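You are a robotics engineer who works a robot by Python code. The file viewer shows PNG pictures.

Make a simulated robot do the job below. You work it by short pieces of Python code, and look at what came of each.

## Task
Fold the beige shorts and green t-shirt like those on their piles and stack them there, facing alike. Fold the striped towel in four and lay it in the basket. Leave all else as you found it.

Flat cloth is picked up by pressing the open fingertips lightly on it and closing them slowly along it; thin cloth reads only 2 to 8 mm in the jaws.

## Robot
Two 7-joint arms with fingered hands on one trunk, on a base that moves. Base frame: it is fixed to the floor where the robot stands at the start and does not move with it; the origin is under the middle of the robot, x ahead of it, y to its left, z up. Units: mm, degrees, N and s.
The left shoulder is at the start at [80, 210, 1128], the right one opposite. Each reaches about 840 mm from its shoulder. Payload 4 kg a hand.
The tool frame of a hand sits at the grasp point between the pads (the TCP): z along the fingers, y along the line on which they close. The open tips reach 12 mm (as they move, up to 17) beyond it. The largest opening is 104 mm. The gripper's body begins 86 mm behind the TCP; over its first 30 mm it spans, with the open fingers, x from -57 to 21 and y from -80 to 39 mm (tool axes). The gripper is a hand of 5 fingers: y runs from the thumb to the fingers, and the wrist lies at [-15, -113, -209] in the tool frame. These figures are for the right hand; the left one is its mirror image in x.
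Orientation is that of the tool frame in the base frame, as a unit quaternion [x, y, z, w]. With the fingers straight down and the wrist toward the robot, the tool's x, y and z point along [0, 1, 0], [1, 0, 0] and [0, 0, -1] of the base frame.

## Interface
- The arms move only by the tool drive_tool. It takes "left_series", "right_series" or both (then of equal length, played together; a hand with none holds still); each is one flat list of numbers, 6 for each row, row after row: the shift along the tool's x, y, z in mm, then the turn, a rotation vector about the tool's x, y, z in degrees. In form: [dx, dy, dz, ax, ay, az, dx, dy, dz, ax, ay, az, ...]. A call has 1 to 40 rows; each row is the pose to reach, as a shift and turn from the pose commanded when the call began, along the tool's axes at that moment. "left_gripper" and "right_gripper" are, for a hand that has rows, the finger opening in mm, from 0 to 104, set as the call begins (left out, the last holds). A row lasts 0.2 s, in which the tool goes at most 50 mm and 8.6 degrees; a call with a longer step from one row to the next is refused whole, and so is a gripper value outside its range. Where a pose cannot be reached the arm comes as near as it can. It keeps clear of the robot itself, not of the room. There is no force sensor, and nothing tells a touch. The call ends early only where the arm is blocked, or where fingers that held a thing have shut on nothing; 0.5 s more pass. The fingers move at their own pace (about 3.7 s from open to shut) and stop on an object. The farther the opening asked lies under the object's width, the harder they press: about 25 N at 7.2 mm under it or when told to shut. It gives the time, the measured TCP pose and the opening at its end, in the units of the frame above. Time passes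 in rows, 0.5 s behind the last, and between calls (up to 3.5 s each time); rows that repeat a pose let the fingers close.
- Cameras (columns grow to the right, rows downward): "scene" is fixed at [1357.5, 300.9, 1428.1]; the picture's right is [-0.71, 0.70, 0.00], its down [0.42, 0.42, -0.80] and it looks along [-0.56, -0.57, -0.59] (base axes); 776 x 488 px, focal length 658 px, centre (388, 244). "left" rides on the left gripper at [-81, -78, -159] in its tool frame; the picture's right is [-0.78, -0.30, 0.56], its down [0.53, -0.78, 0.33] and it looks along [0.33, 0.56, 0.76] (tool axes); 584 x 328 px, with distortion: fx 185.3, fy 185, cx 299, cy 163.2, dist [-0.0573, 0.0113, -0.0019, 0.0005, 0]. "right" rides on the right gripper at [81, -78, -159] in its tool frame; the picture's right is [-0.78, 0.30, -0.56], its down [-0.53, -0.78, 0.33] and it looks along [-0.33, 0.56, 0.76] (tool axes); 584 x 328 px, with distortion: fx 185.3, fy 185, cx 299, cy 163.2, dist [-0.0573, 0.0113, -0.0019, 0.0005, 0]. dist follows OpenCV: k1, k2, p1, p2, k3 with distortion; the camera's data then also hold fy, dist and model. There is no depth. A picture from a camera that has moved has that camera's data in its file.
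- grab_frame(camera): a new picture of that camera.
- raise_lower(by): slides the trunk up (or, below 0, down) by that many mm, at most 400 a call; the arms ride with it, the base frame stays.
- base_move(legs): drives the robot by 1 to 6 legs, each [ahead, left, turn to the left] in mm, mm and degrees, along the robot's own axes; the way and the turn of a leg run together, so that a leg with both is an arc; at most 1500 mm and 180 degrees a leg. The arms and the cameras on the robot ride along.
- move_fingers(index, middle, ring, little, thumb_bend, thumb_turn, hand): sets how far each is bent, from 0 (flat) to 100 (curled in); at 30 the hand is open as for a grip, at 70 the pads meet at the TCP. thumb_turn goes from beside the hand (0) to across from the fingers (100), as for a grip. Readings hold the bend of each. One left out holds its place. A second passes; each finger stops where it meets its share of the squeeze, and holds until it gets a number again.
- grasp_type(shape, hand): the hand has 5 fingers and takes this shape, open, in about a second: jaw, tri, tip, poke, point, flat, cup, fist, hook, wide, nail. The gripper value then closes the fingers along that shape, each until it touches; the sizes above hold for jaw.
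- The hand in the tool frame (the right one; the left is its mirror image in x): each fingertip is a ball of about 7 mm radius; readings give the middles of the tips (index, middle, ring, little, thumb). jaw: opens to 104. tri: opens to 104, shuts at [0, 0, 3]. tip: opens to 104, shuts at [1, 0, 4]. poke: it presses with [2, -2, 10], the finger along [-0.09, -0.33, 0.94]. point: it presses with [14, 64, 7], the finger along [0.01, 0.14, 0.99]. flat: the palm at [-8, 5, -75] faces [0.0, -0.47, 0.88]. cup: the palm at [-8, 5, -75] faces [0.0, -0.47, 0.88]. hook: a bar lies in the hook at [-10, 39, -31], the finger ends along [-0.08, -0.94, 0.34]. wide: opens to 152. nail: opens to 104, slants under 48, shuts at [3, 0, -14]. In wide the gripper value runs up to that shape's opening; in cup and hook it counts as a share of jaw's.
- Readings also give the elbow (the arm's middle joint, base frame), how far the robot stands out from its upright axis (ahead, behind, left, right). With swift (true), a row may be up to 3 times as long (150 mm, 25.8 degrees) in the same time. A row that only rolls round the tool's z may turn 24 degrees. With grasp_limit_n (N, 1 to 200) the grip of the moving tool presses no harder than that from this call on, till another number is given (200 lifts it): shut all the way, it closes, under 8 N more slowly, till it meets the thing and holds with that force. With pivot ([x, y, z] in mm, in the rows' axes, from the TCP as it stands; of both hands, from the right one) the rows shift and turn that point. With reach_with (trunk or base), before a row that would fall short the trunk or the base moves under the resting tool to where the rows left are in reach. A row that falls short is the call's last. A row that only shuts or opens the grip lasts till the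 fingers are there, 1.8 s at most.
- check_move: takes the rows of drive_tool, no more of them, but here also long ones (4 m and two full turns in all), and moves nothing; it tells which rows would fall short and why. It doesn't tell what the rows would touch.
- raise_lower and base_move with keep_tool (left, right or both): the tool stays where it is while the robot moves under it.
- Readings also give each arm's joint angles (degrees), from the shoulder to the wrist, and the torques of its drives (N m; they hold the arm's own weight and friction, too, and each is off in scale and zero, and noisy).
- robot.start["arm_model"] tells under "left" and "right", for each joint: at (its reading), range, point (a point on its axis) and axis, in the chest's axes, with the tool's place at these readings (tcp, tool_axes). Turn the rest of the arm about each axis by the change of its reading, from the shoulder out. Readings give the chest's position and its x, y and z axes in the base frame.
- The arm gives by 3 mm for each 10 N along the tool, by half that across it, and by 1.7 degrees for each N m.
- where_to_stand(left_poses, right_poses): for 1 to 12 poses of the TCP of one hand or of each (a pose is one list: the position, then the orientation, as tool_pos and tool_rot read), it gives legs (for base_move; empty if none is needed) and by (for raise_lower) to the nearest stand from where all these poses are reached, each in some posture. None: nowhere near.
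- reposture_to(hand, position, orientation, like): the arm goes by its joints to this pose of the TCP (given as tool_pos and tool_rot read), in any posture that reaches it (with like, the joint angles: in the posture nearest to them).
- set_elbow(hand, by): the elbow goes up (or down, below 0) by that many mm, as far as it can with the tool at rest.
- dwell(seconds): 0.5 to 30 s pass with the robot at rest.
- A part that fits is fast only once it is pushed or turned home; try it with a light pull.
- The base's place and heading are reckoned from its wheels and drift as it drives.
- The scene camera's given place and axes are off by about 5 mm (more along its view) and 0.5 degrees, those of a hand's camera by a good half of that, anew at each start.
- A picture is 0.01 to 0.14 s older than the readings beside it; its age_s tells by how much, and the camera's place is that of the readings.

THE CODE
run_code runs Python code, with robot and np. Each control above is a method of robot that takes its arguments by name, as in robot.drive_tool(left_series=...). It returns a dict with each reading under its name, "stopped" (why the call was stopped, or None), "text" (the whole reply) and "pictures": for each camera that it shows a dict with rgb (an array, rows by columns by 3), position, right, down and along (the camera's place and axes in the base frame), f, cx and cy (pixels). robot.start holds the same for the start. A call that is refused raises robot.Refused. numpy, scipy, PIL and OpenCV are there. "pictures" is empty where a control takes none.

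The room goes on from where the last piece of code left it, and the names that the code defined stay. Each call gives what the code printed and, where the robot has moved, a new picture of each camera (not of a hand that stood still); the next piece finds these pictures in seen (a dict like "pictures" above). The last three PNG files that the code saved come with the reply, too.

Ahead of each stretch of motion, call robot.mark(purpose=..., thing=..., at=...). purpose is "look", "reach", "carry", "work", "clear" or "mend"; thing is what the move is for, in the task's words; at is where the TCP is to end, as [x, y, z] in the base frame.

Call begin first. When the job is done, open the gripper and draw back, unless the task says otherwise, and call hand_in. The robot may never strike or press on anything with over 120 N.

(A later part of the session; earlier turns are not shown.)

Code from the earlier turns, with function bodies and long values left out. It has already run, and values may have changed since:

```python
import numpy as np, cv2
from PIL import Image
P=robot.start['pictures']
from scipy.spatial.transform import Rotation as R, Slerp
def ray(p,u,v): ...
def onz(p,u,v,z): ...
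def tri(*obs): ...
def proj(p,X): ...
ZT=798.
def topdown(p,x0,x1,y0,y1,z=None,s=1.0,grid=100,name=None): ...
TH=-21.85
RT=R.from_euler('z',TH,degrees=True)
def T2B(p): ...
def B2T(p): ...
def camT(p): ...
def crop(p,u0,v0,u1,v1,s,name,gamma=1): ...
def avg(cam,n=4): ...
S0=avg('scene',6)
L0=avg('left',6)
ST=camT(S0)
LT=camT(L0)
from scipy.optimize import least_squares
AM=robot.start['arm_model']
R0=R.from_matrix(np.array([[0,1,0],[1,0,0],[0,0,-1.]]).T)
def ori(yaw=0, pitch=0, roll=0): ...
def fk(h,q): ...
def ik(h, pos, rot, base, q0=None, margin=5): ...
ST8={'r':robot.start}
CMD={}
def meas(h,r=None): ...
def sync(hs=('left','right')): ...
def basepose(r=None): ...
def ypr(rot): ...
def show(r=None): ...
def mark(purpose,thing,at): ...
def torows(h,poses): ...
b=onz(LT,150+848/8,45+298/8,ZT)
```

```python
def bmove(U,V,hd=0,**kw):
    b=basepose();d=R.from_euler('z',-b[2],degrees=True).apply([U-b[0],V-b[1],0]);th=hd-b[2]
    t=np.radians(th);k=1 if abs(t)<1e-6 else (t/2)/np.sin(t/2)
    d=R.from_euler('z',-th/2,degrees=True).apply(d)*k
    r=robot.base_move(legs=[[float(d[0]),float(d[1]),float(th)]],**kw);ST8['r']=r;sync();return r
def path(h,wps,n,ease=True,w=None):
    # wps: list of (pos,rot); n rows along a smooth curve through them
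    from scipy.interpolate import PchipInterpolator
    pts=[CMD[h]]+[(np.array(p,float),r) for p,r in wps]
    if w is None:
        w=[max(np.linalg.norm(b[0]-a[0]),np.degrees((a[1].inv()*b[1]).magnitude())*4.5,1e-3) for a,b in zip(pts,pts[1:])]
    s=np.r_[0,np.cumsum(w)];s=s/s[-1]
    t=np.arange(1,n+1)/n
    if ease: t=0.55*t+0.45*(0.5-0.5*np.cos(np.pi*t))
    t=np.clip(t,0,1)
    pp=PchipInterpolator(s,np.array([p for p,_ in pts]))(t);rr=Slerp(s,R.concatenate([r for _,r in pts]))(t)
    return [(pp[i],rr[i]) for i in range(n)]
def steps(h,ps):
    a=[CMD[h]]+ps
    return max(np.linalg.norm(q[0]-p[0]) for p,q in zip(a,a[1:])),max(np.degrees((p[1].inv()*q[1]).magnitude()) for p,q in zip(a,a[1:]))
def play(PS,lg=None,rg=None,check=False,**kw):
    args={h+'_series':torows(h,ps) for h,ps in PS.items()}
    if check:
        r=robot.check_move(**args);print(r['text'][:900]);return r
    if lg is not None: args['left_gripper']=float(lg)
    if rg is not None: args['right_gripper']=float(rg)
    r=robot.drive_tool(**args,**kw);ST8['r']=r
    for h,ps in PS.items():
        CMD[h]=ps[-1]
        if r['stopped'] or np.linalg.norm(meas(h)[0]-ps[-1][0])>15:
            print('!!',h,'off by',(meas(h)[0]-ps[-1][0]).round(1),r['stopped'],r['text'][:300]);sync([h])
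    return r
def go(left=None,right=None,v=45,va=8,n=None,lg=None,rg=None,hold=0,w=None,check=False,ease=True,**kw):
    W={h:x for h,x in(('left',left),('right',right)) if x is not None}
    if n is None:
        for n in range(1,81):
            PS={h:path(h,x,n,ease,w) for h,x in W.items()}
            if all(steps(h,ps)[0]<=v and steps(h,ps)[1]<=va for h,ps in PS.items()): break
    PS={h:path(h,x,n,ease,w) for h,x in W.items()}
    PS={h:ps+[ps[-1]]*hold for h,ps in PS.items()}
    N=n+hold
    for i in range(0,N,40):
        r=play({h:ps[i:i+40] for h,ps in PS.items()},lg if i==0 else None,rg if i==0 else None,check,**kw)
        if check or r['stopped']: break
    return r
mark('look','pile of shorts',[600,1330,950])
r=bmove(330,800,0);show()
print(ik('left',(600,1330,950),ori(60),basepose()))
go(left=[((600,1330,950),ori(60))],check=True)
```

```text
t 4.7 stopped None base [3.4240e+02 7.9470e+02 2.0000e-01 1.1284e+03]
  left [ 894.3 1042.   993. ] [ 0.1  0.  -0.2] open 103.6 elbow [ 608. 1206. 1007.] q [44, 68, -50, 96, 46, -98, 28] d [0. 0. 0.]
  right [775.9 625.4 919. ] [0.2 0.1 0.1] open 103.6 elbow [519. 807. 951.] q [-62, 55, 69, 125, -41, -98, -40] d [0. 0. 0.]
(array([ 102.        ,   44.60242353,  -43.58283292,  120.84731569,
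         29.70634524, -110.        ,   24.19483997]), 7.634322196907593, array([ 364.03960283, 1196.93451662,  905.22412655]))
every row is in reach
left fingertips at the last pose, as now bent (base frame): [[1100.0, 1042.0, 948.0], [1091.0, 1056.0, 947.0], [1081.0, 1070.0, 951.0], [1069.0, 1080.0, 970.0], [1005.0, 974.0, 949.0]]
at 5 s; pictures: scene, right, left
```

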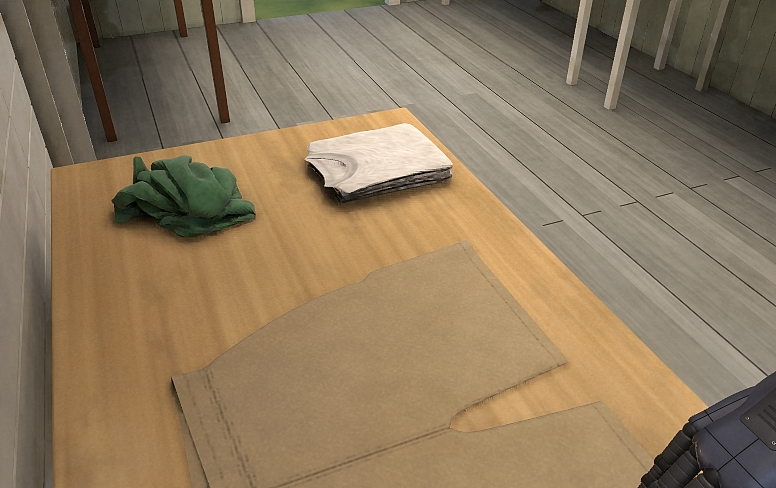

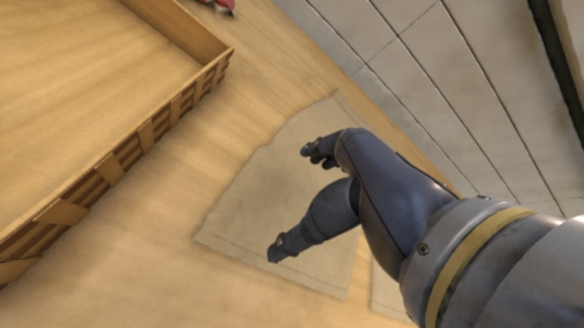

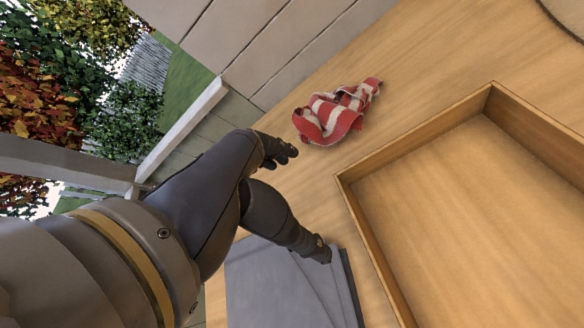

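```python
L1=avg('left',3);R1=avg('right',3)
def fakecam(h,pos,rot):
    sx=1 if h=='left' else -1
    q=dict(camT(P[h]));p0,r0=meas(h,robot.start);M=rot*r0.inv()
    q['position']=np.array(pos)+M.apply(q['position']-p0)
    for k in('right','down','along'): q[k]=M.apply(q[k])
    return q
cs=np.array([[960,1200,815],[960,1420,815],[690,1420,815],[690,1180,815]])
for pos,yaw in[((720,1400,940),45),((760,1420,930),45),((720,1430,930),35)]:
    print(np.round(proj(fakecam('left',pos,ori(yaw)),cs)).T.tolist(),ik('left',pos,ori(yaw),basepose())[1:])
mark('look','pile of shorts',[740,1420,940])
go(left=[((740,1420,940),ori(45))]);show()
L2=avg('left',5)
topdown(camT(L2),600,1100,1080,1580,z=812,s=2,name='a.png',grid=50)
crop(L2,280,0,584,300,4,'b.png')
```

```text
[[565.0, 65.0], [374.0, 82.0], [328.0, 226.0], [576.0, 333.0]] (0.0006773656266217585, array([ 493.14118876, 1200.94657876,  914.42427604]))
[[604.0, 86.0], [378.0, 97.0], [328.0, 256.0], [-10000.0, -10000.0]] (0.0006814990644962842, array([ 514.77638976, 1204.40208444,  926.5377524 ]))
[[552.0, 35.0], [366.0, 80.0], [346.0, 233.0], [698.0, 318.0]] (0.02279521084979365, array([ 430.61400039, 1242.71401915,  946.8515827 ]))
t 8.2 stopped None base [3.4230e+02 7.9470e+02 2.0000e-01 1.1285e+03]
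  left [ 739.3 1419.6  941.2] [45.1 -0.1 -0.1] open 103.6 elbow [ 433. 1255.  963.] q [84, 59, -43, 86, 36, -91, 14] d [-0.7 -0.4  1.2]
  right [776.6 626.2 918.7] [0.2 0.1 0.1] open 103.6 elbow [520. 807. 951.] q [-62, 55, 69, 125, -41, -98, -40] d [ 0.7  0.8 -0.3]
at 8 s; pictures: scene, left, a.png, b.png
```

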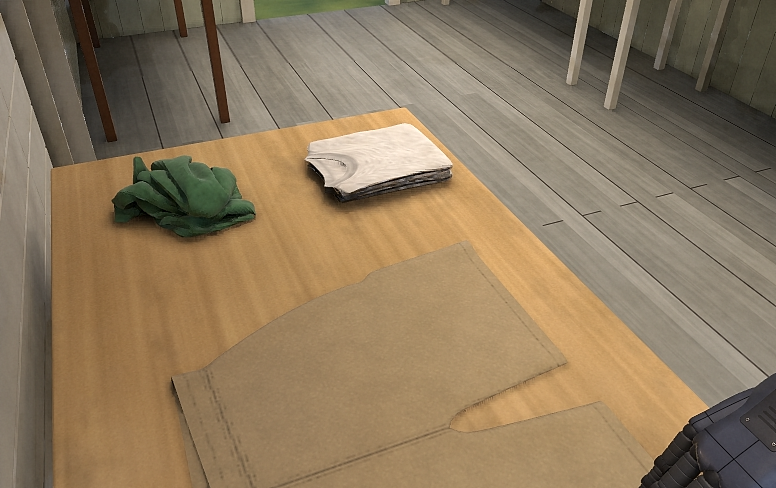

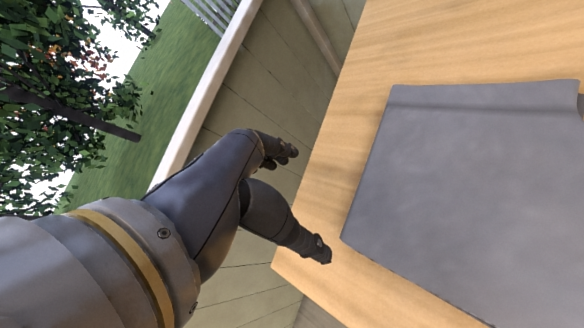

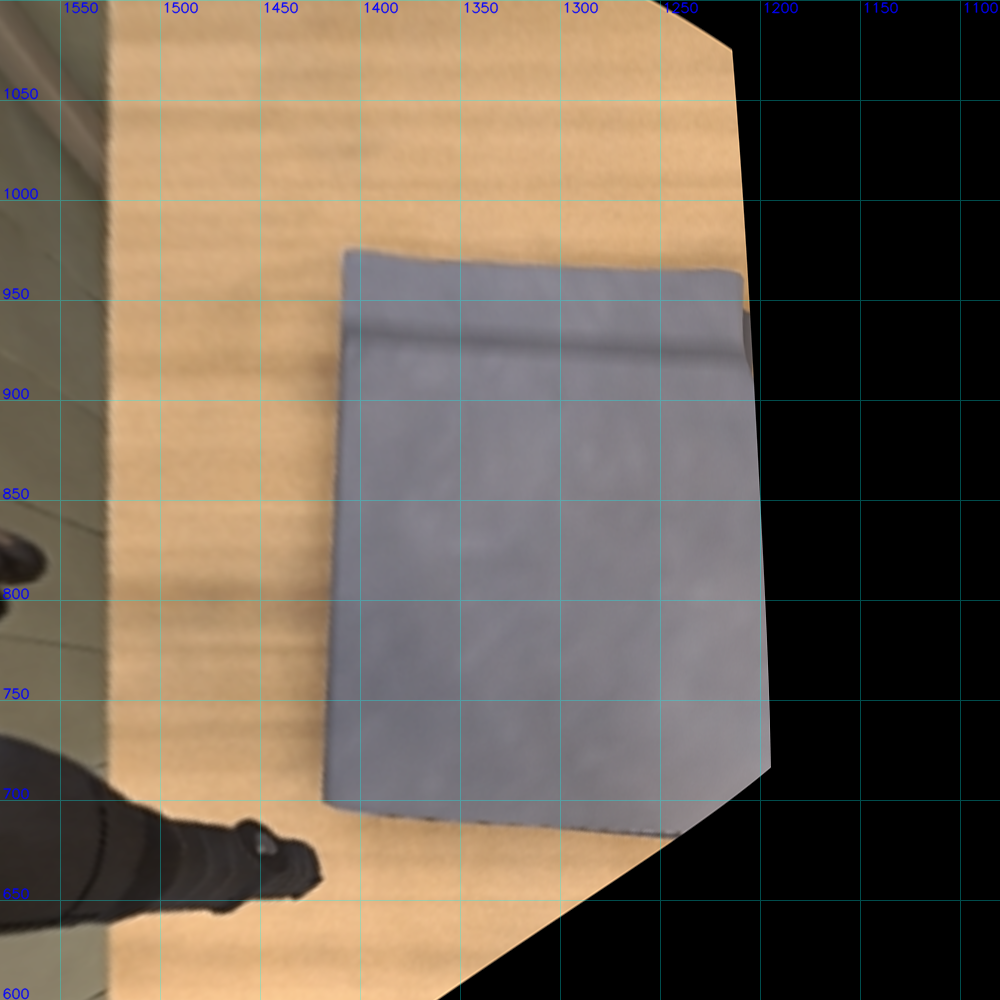

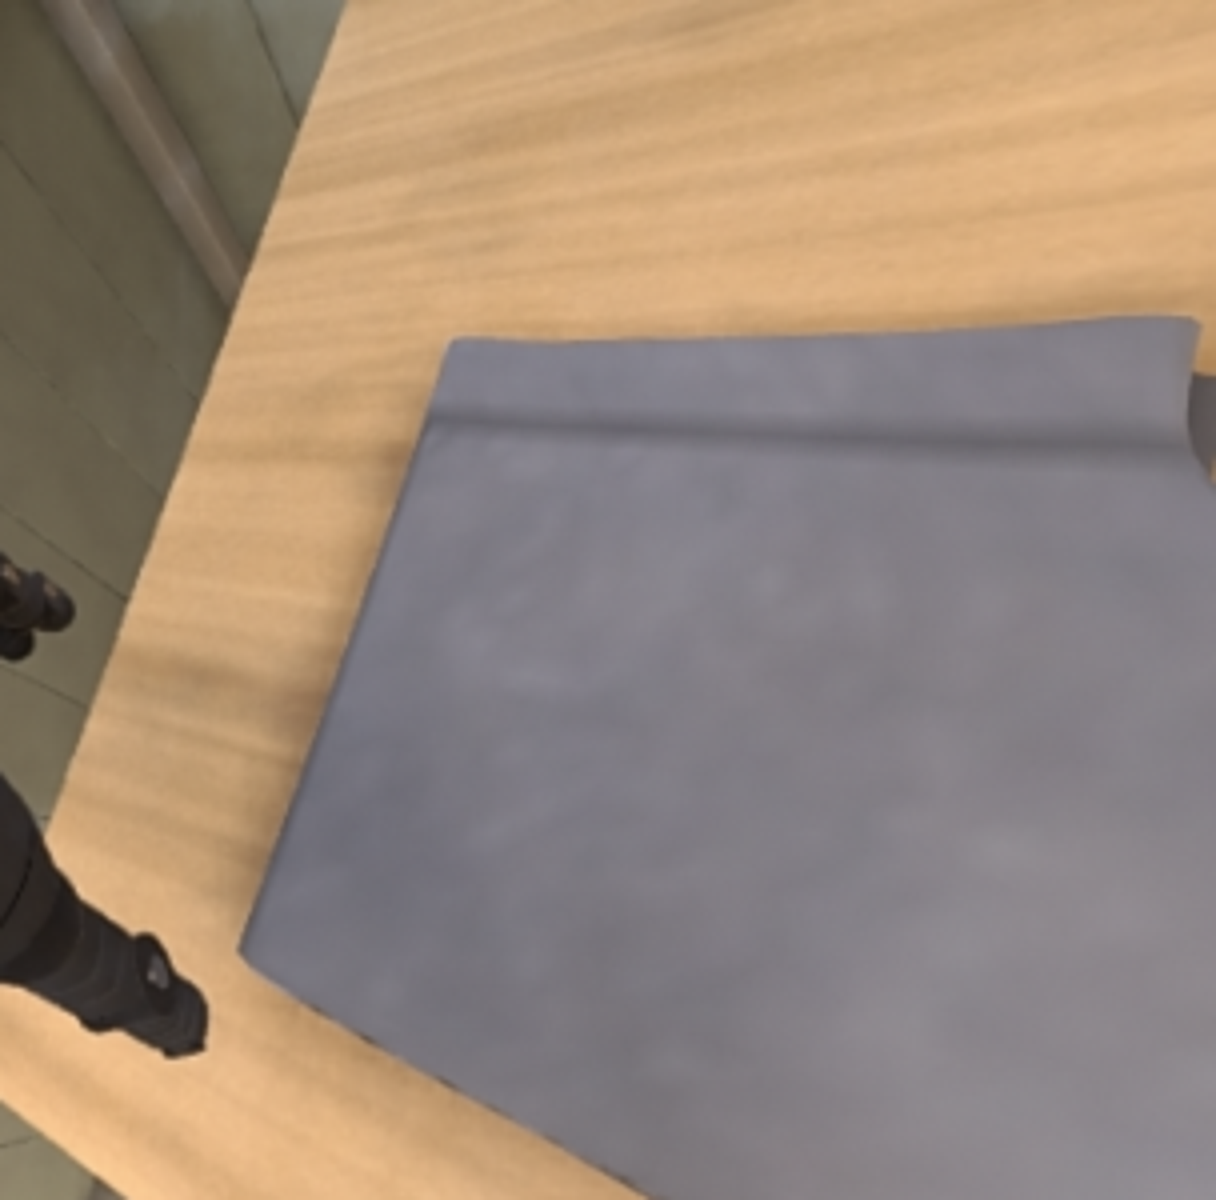

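```python
crop(L1,200,200,400,328,7,'a.png',.8)
topdown(camT(L1),600,1350,700,1500,z=812,s=1.5,name='b.png',grid=50)
L1T=camT(L1);L2T=camT(L2)
print(tri((L1T,224,262),(L2T,392.5,85)))
print(tri((LT,150+222/8,45+655/8),(L2T,392.5,85)),tri((LT,150+105/8,45+995/8),(L2T,340,237)))
topdown(camT(R1),600,1350,250,1050,s=1.5,name='c.png',grid=50)
```

```text
(array([ 935.32473662, 1390.57536398,  841.04935173]), [12.130737785235604, 12.130737785235675])
(array([ 968.09602941, 1405.26239314,  817.90265728]), [0.486548160081465, 0.48654816008154916]) (array([ 703.47160529, 1412.49508214,  821.31718707]), [2.088296002957866, 2.088296002957751])
at 8 s; pictures: a.png, b.png, c.png
```

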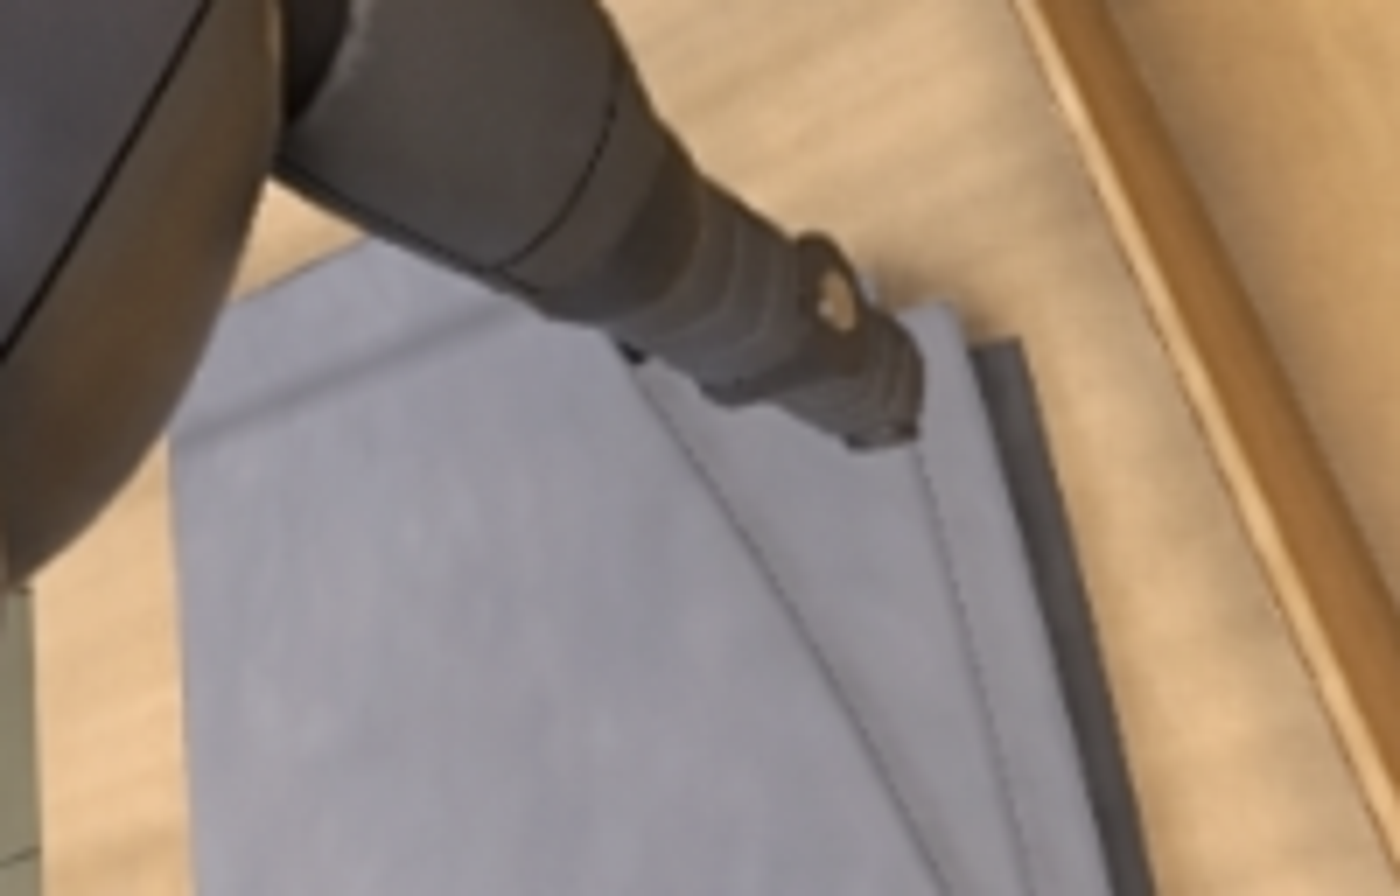

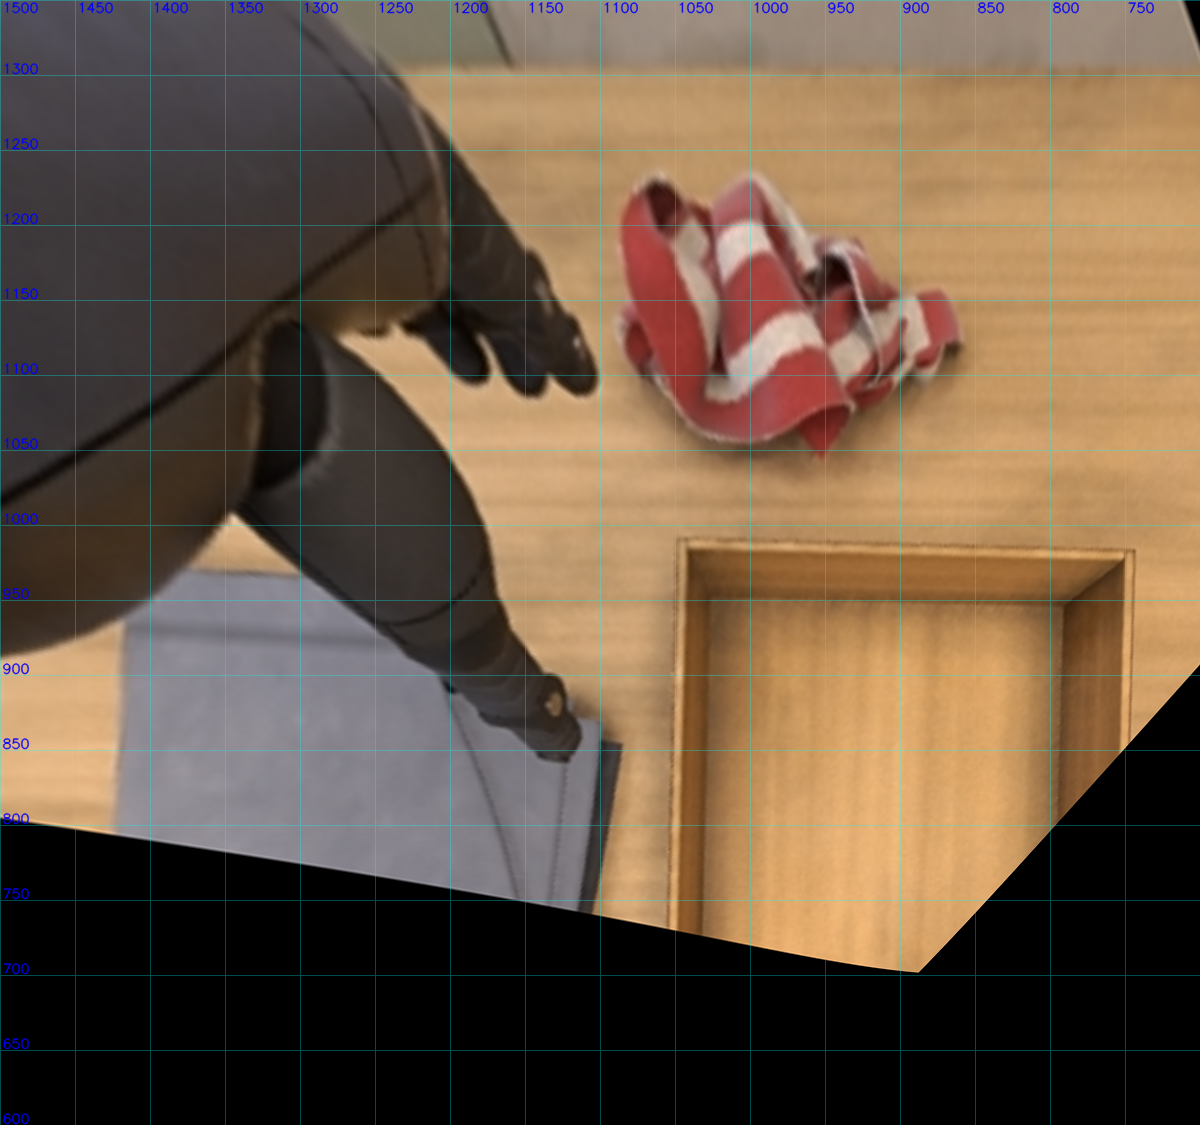

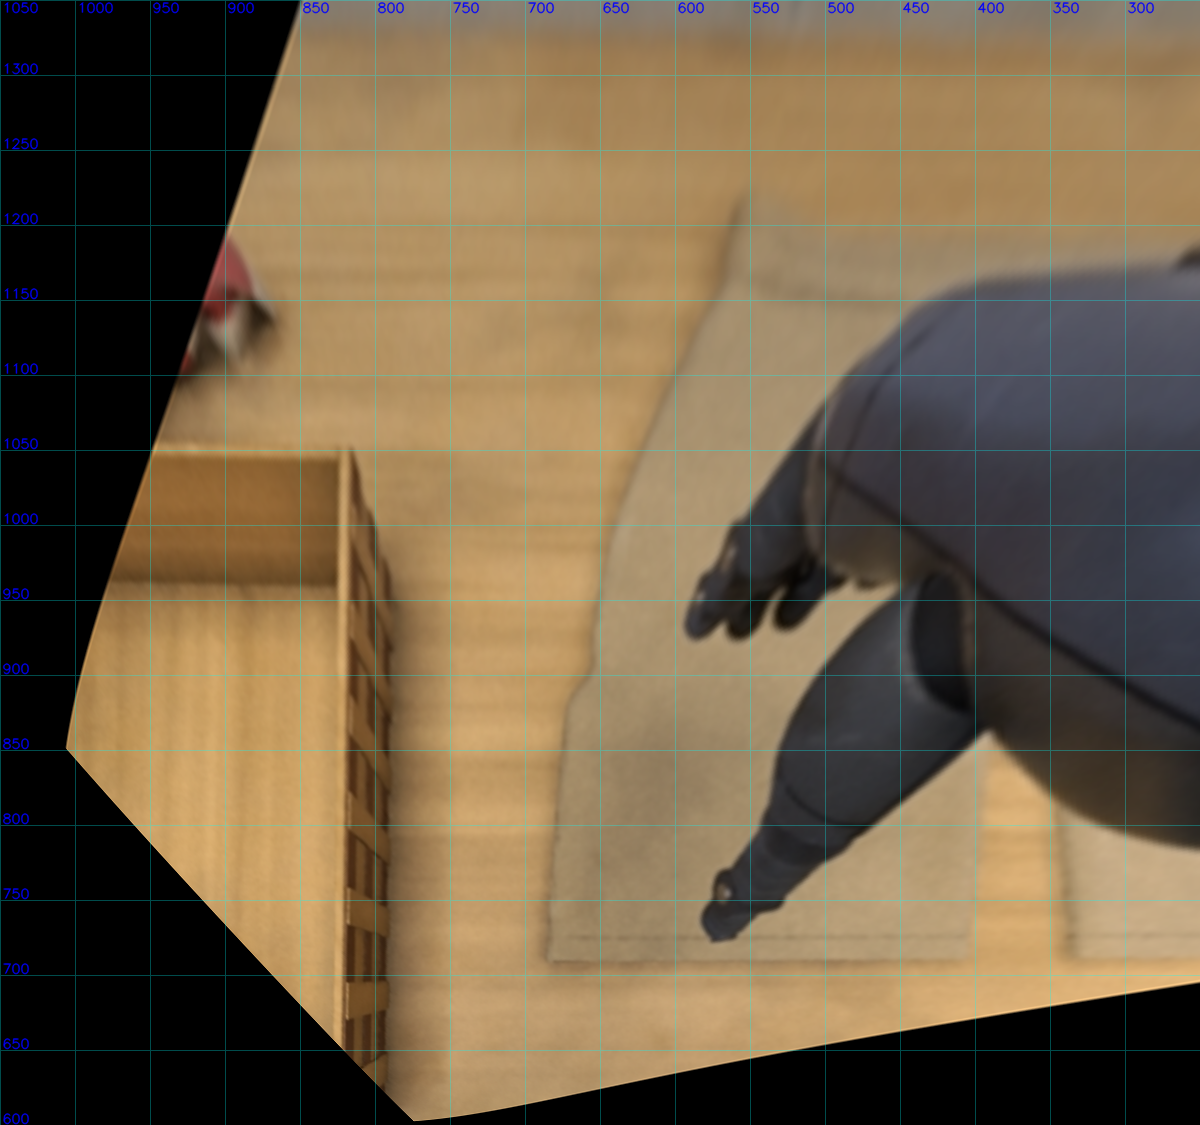

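```python
def segd(a,b,c,d):
    t=np.linspace(0,1,9)[:,None];A=a+(b-a)*t;B=c+(d-c)*t
    return np.linalg.norm(A[:,None]-B[None],axis=2).min()
def caps(h,q,base):
    Rb=R.from_euler('z',base[2],degrees=True).as_matrix();c=np.array([base[0],base[1],base[3]])
    p,Rm,pts=fk(h,q);W=lambda x:Rb@x+c
    cam=p+Rm@np.array([-81 if h=='left' else 81,-78,-159])
    return [(W(pts[1]),W(pts[3]),60),(W(pts[3]),W(pts[5]),55),(W(pts[5]),W(p+Rm@np.array([0,0,-50])),48),(W(cam),W(cam),25)]
def clear(ql,qr,base):
    return min(segd(a,b,c,d)-r1-r2 for a,b,r1 in caps('left',ql,base) for c,d,r2 in caps('right',qr,base))
QN={'left':np.array([20,50,-45,80,40,-70,20.]),'right':np.array([-20,50,45,80,-40,-70,-20.])}
def evalp(base,lp,lr,rp,rr):
    ql,el,bl=ik('left',lp,lr,base,QN['left']);qr,er,br=ik('right',rp,rr,base,QN['right'])
    return round(el),round(er),round(clear(ql,qr,base)),round(bl[2]),round(br[2])
for base in[(400,700,-15,1150),(430,700,-15,1150),(430,780,-15,1150),(400,760,-25,1150),(430,640,-10,1200),(460,700,0,1200),(430,560,-15,1200)]:
    print(base,[evalp(base,(1160,545,810),ori(-15),(740,660,810),ori(y)) for y in(0,30,80)])
print('end')
for base in[(400,400,-15,1150),(430,400,-15,1150),(430,500,-15,1150),(400,450,-25,1150),(460,400,0,1200),(430,560,-15,1200)]:
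    print(base,[evalp(base,(1160,165,830),ori(0,0,ro),(740,50,830),ori(10,0,45)) for ro in(0,25,45)])
```

```text
(400, 700, -15, 1150) [(15, 0, 56, 1058, 850), (15, 0, 95, 1058, 850), (15, 0, 97, 1058, 861)]
(430, 700, -15, 1150) [(0, 0, 67, 1049, 849), (0, 0, 109, 1049, 850), (0, 0, 112, 1049, 854)]
(430, 780, -15, 1150) [(28, 0, 91, 1058, 854), (28, 0, 135, 1058, 854), (28, 0, 124, 1058, 852)]
(400, 760, -25, 1150) [(9, 0, 77, 1060, 850), (9, 0, 121, 1060, 851), (9, 0, 115, 1060, 871)]
(430, 640, -10, 1200) [(0, 0, 73, 1083, 899), (0, 0, 102, 1083, 901), (0, 0, 100, 1083, 900)]
(460, 700, 0, 1200) [(30, 0, 87, 1084, 918), (30, 0, 127, 1084, 933), (30, 0, 113, 1084, 909)]
(430, 560, -15, 1200) [(0, 0, 24, 1014, 909), (0, 0, 58, 1014, 903), (0, 0, 57, 1014, 910)]
end
(400, 400, -15, 1150) [(51, 0, 258, 1067, 867), (88, 0, 210, 1070, 867), (118, 0, 175, 1065, 867)]
(430, 400, -15, 1150) [(33, 0, 268, 1070, 863), (73, 0, 220, 1071, 863), (105, 0, 185, 1065, 863)]
(430, 500, -15, 1150) [(83, 0, 256, 1066, 901), (123, 0, 212, 1070, 901), (156, 0, 181, 1067, 901)]
(400, 450, -25, 1150) [(45, 0, 187, 1068, 1093), (85, 0, 155, 1071, 1093), (117, 0, 134, 1066, 1093)]
(460, 400, 0, 1200) [(68, 0, 242, 1095, 921), (105, 0, 210, 1099, 921), (137, 0, 177, 1097, 921)]
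(430, 560, -15, 1200) [(127, 0, 263, 1095, 981), (166, 0, 227, 1101, 981), (198, 0, 200, 1092, 981)]
at 8 s; pictures: none, as the robot has not moved
```

```python
mark('reach','beige shorts',[1160,545,900])
go(left=[((800,1290,965),ori(25))],lg=50);show()
L3=avg('left',5)
topdown(camT(L3),620,1050,1030,1460,z=815,s=2.4,name='a.png',grid=50)
print(ST8['r']['left_fingertips'],ST8['r']['left_bend'])
```

```text
t 9.5 stopped None base [3.4230e+02 7.9470e+02 2.0000e-01 1.1287e+03]
  left [ 799.4 1289.1  966. ] [25.3 -0.2  0.3] open 47.0 elbow [ 472. 1254.  968.] q [75, 60, -45, 97, 43, -97, 16] d [-0.6 -0.9  1. ]
  right [776.6 626.2 918.7] [0.2 0.2 0. ] open 103.6 elbow [519. 806. 951.] q [-62, 55, 69, 125, -41, -98, -40] d [ 0.7  0.8 -0.3]
[[-6.9, 29.0, 3.6], [10.8, 32.4, 3.3], [27.3, 33.1, -0.1], [42.7, 34.9, -12.8], [0.1, -27.5, 3.5]] [53.0, 51.0, 50.0, 51.0, 54.0, 100.0]
at 9 s; pictures: scene, left, a.png
```

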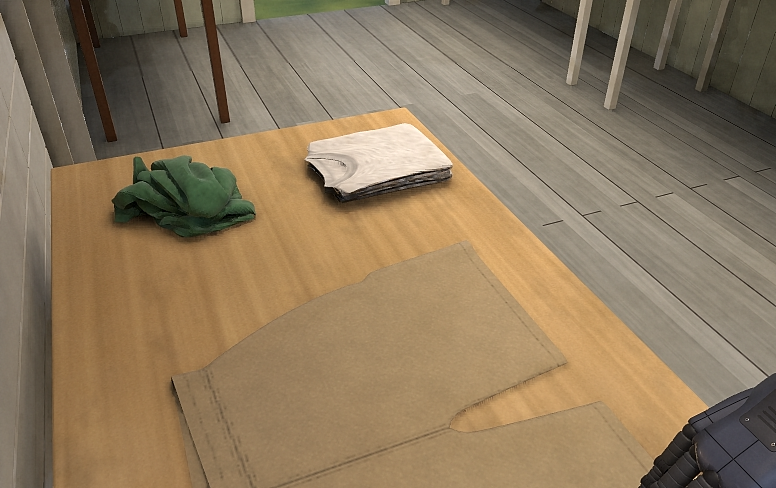

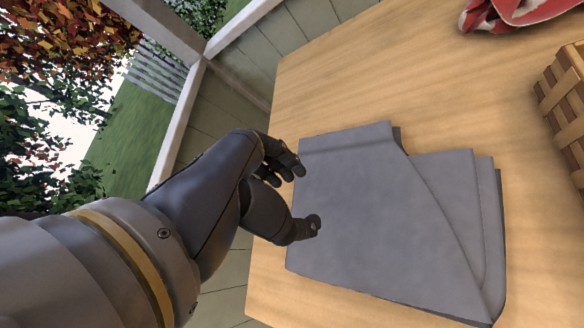

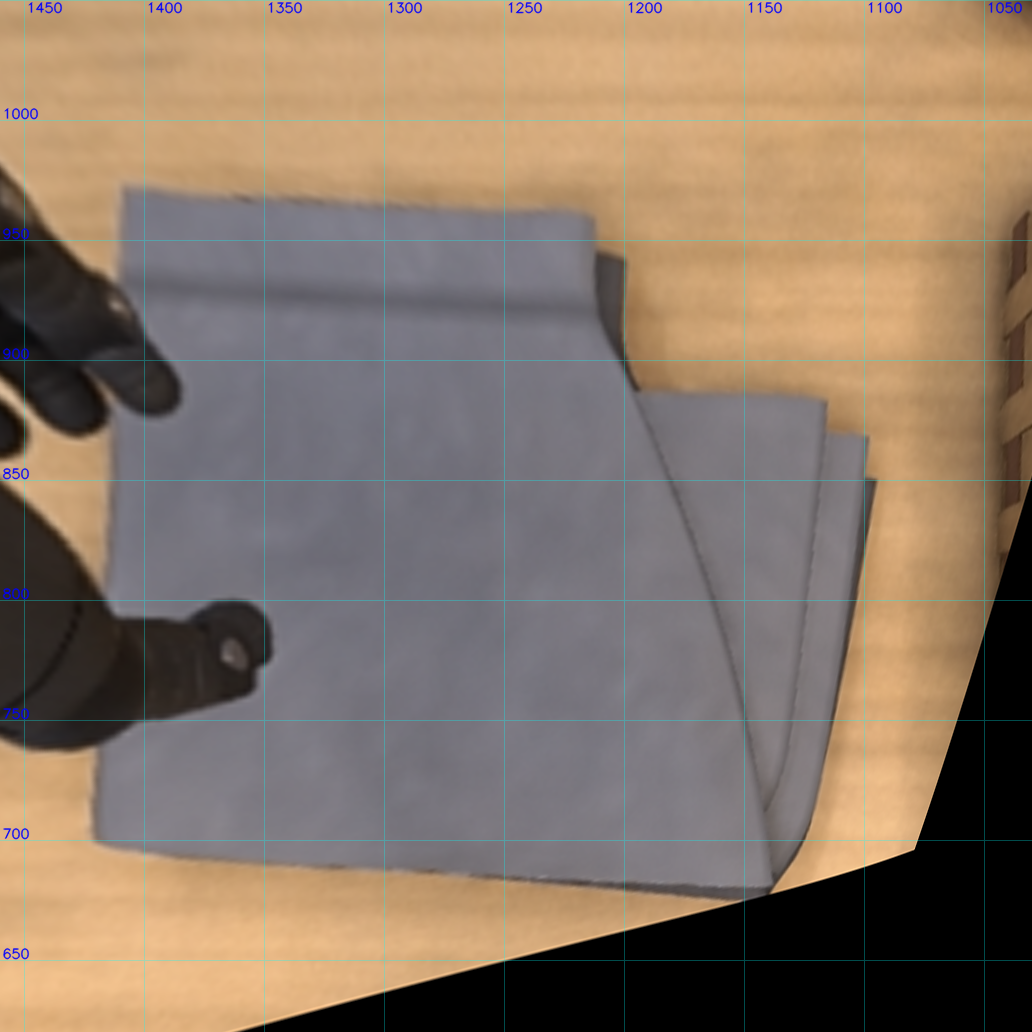

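```python
def xf(frm,to,p,r):
    # pose held relative to base 'frm' -> same relative pose at base 'to'
    M=R.from_euler('z',to[2]-frm[2],degrees=True)
    return M.apply(np.array(p,float)-[frm[0],frm[1],frm[3]])+[to[0],to[1],to[3]],M*r
def chk(base,left=None,right=None):
    b=basepose();a={}
    for h,x in(('left',left),('right',right)):
        if x is not None: a[h+'_series']=torows(h,[xf(base,b,p,r) for p,r in x])
    t=robot.check_move(**a)['text'];print(base,'|',' '.join(l for l in t.split('\n') if 'fingertips at' not in l)[:600])
for base in[(430,600,-15,1190),(410,640,-20,1190),(400,680,-25,1170)]:
    chk(base,[((1160,545,900),ori(-15)),((1160,545,810),ori(-15))],[((745,668,900),ori(25)),((745,668,810),ori(25))])
for base in[(450,280,-15,1190),(440,260,-20,1190),(430,260,-25,1170)]:
    chk(base,[((1160,300,980),ori(-15)),((1160,170,825),ori(-15,0,25))],[((745,300,1020),ori(10)),((745,50,825),ori(0,0,40))])
```

```text
(430, 600, -15, 1190) | every row is in reach
(410, 640, -20, 1190) | every row is in reach
(400, 680, -25, 1170) | every row is in reach
(450, 280, -15, 1190) | every row is in reach
(440, 260, -20, 1190) | every row is in reach
(430, 260, -25, 1170) | every row is in reach
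at 9 s; pictures: scene
```

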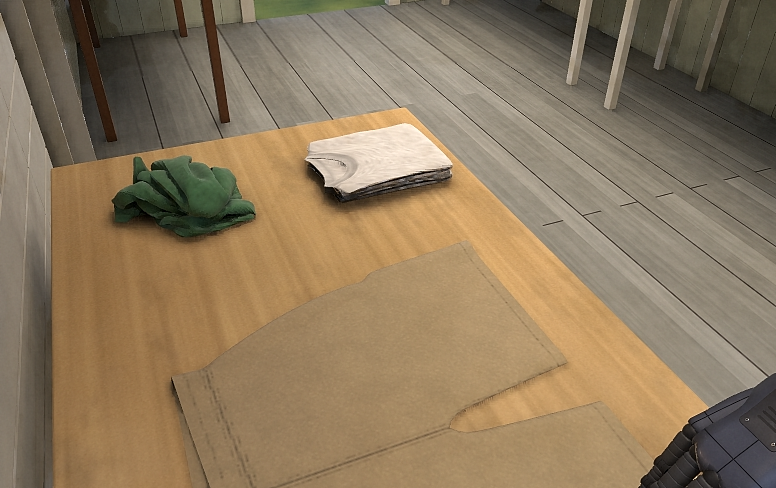

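```python
def trunk(by,**kw):
    r=robot.raise_lower(by=float(by),**kw);ST8['r']=r;sync();return r
trunk(60);bmove(405,620,-20);show()
go(left=[((1150,560,900),ori(-15))],right=[((745,660,880),ori(25))],rg=50);show()
def snap(cams=('scene','left','right'),n=3):
    return {c:camT(avg(c,n)) for c in cams}
C=snap()
topdown(C['left'],950,1350,300,750,z=800,s=2,name='a.png',grid=50)
topdown(C['right'],580,980,450,900,z=800,s=2,name='b.png',grid=50)
```

```text
t 12.8 stopped None base [ 403.2  620.5  -20.2 1188.2]
  left [1006.4  925.2 1026.3] [ 5.2 -0.2  0.3] open 50.1 elbow [ 687. 1007. 1029.] q [75, 61, -45, 97, 43, -97, 16] d [0. 0. 0.]
  right [756.4 310.7 977.9] [-20.    0.    0.1] open 103.6 elbow [ 577.  570. 1011.] q [-62, 55, 69, 125, -41, -98, -40] d [0. 0. 0.]
t 16.3 stopped None base [ 403.2  620.5  -20.2 1187.9]
  left [1149.3  560.9  900.3] [-14.8  -0.   -0.3] open 50.1 elbow [ 823.  805. 1057.] q [20, 66, -55, 50, 33, -64, 28] d [-0.7  0.9  0.3]
  right [743.6 660.3 880.5] [24.9  0.2 -0. ] open 50.1 elbow [414. 518. 914.] q [-100, 26, 49, 107, -21, -85, -3] d [-1.4  0.3  0.5]
at 16 s; pictures: scene, right, left, a.png, b.png
```

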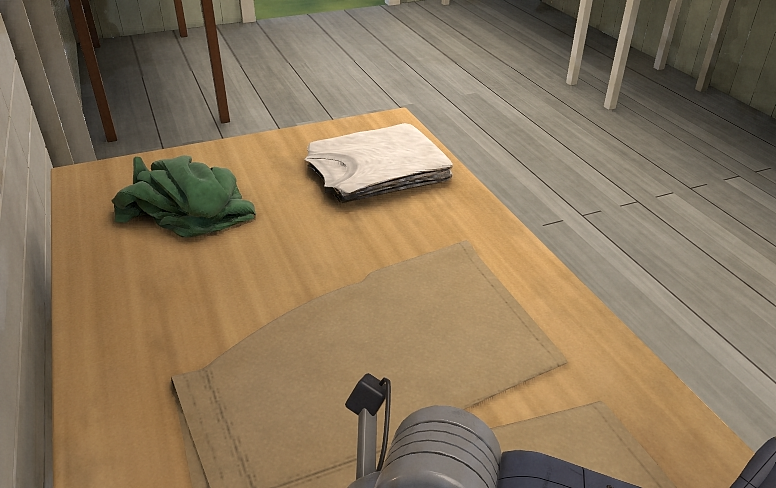

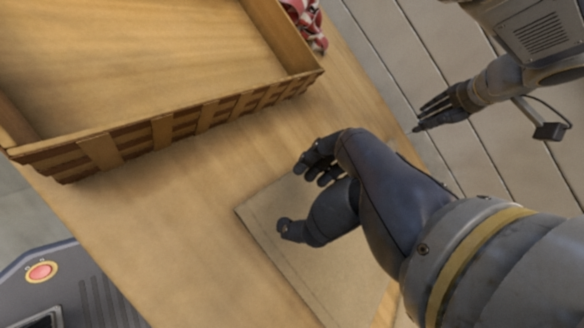

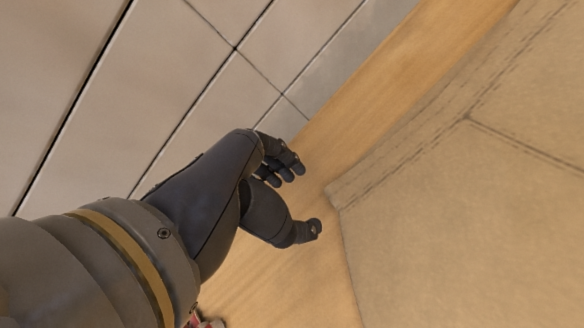

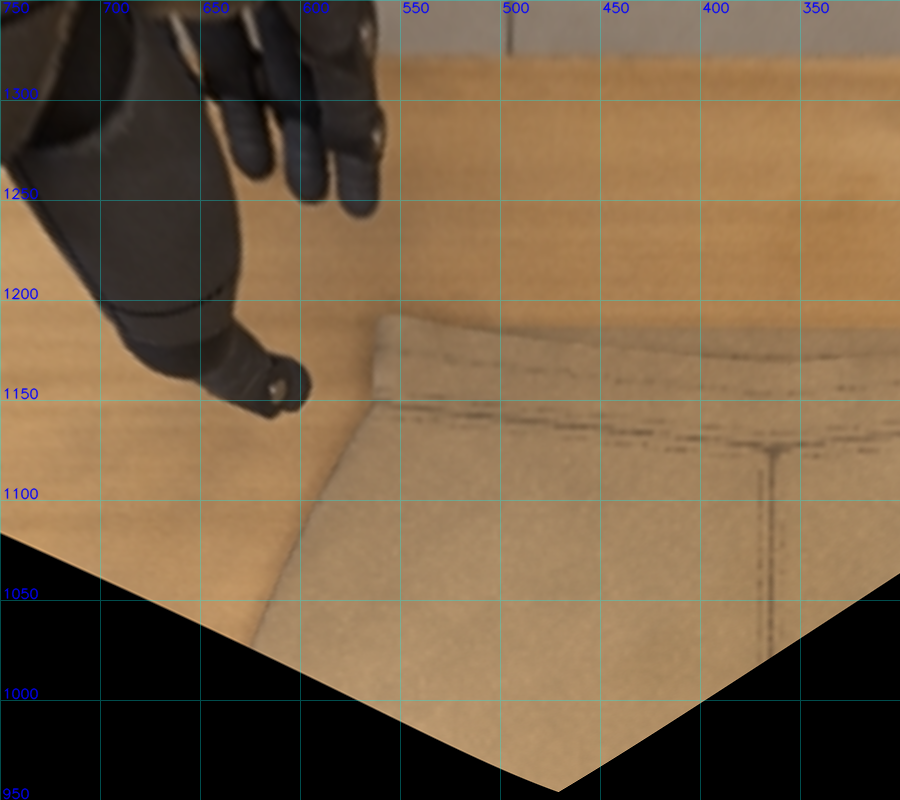

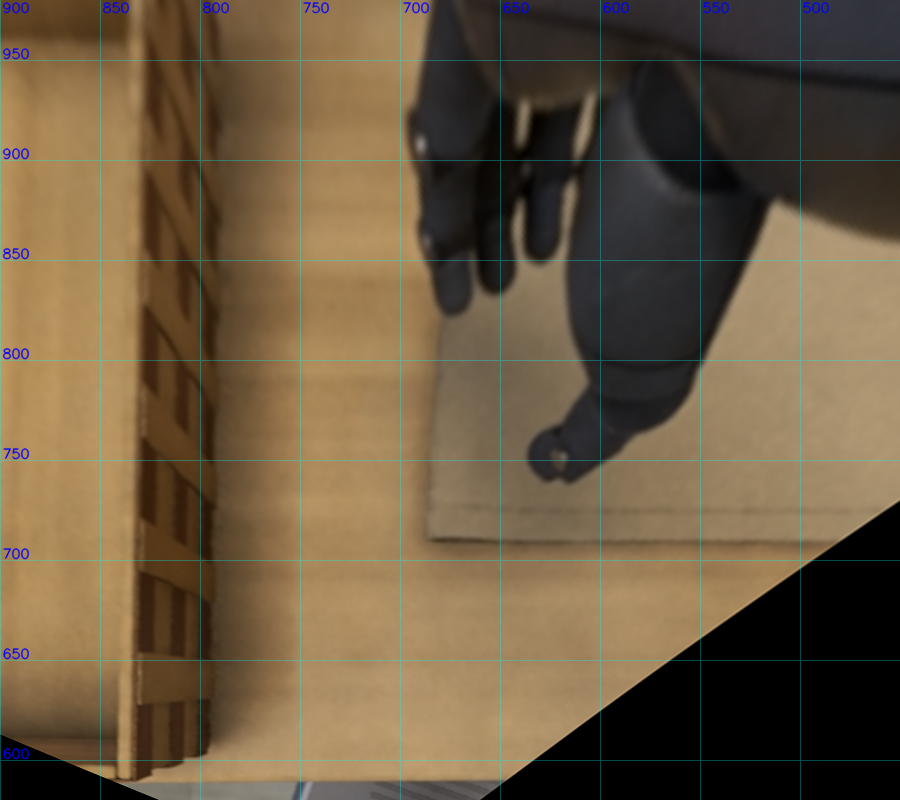

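```python
def tips(h):
    p,q=meas(h);return p+q.apply(np.array(ST8['r'][h+'_fingertips']))
def rep(hs=('left','right')):
    for h in hs:
        r=ST8['r'];print(h,'cmd z',round(CMD[h][0][2],1),'d',(meas(h)[0]-CMD[h][0]).round(1),'open',r[h+'_opening'],'tipz',(tips(h)[:,2]-7).round(1),'bend',r[h+'_bend'],'tq',r[h+'_joint torques'])
rep()
go(left=[((1150,548,840),ori(-15)),((1150,548,812),ori(-15))],right=[((750,664,840),ori(15)),((750,664,812),ori(15))],v=22);rep()
```

```text
left cmd z 900.0 d [-0.7  0.9  0.3] open 50.1 tipz [889.3 889.2 893.3 905.9 890. ] bend [50.0, 50.0, 50.0, 51.0, 51.0, 100.0] tq [0.18, 14.9, 3.04, 4.16, -0.41, 0.7, -0.06]
right cmd z 880.0 d [-1.4  0.3  0.5] open 50.1 tipz [870.8 869.4 874.  885.5 870.8] bend [51.0, 51.0, 51.0, 51.0, 50.0, 100.0] tq [0.52, 8.23, -2.19, 5.27, 0.0, 0.69, -0.19]
left cmd z 812.0 d [-0.6  0.8  1.9] open 50.1 tipz [803.  802.9 807.  819.6 803.5] bend [50.0, 50.0, 50.0, 51.0, 51.0, 100.0] tq [-0.26, 13.22, 1.89, 3.33, -0.22, 0.43, -0.04]
right cmd z 812.0 d [-1.7 -0.3  2. ] open 50.1 tipz [804.3 802.9 807.5 819.  804.3] bend [51.0, 51.0, 51.0, 51.0, 50.0, 100.0] tq [0.59, 7.38, -1.05, 4.83, -0.06, 0.26, -0.23]
at 18 s; pictures: scene, right, left
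```

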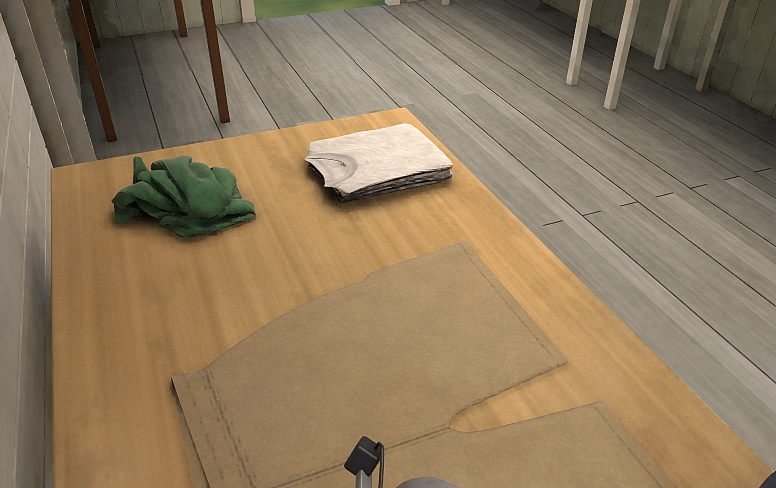

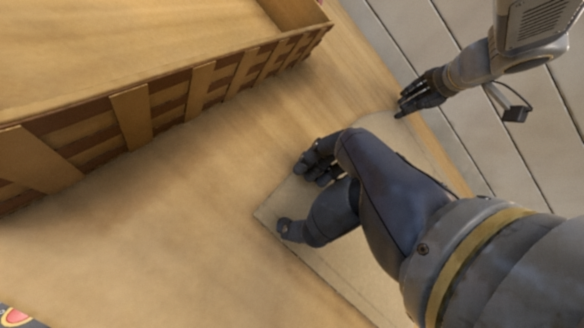

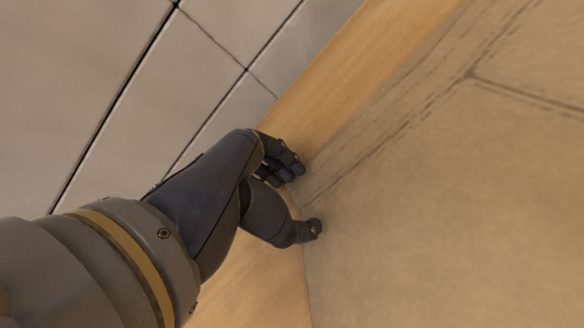

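```python
go(left=[((1150,548,810),ori(-15))],right=[((750,664,810),ori(15))],n=1);rep()
def grip(lg=None,rg=None,n=1,**kw):
    PS={}
    if lg is not None: PS['left']=[CMD['left']]*n
    if rg is not None: PS['right']=[CMD['right']]*n
    return play(PS,lg,rg,**kw)
grip(0,0,n=2);rep()
C=snap(('left','right'))
def two(C,name='a.png',s=4):
    a=C['left']['rgb'][100:300,220:420];b=C['right']['rgb'][100:300,180:380]
    Image.fromarray(np.hstack([a,b])).resize((400*s,200*s),Image.BICUBIC).save(name)
two(C)
```

```text
left cmd z 810.0 d [0.1 0.5 3.5] open 50.1 tipz [802.7 802.7 806.7 819.4 803. ] bend [51.0, 51.0, 50.0, 51.0, 50.0, 100.0] tq [-0.67, 12.33, 1.58, 3.06, 0.04, 0.25, -0.09]
right cmd z 810.0 d [-1.6  0.3  4.2] open 50.1 tipz [804.5 803.1 807.7 819.2 804.5] bend [51.0, 51.0, 51.0, 51.0, 51.0, 100.0] tq [0.49, 5.34, -1.19, 3.96, 0.08, 0.05, -0.24]
left cmd z 810.0 d [-1.1 -0.4  3.5] open 0.0 tipz [803.2 803.3 806.2 818.1 803.9] bend [71.0, 72.0, 72.0, 72.0, 62.0, 100.0] tq [0.89, 12.24, 1.37, 2.73, -0.55, 0.65, -0.14]
right cmd z 810.0 d [-0.8 -0.1  4.6] open 0.0 tipz [803.1 803.7 806.9 819.5 804.4] bend [69.0, 71.0, 71.0, 72.0, 69.0, 100.0] tq [-0.2, 4.97, -1.32, 3.14, 0.24, -0.32, -0.21]
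at 22 s; pictures: scene, right, left, a.png
```

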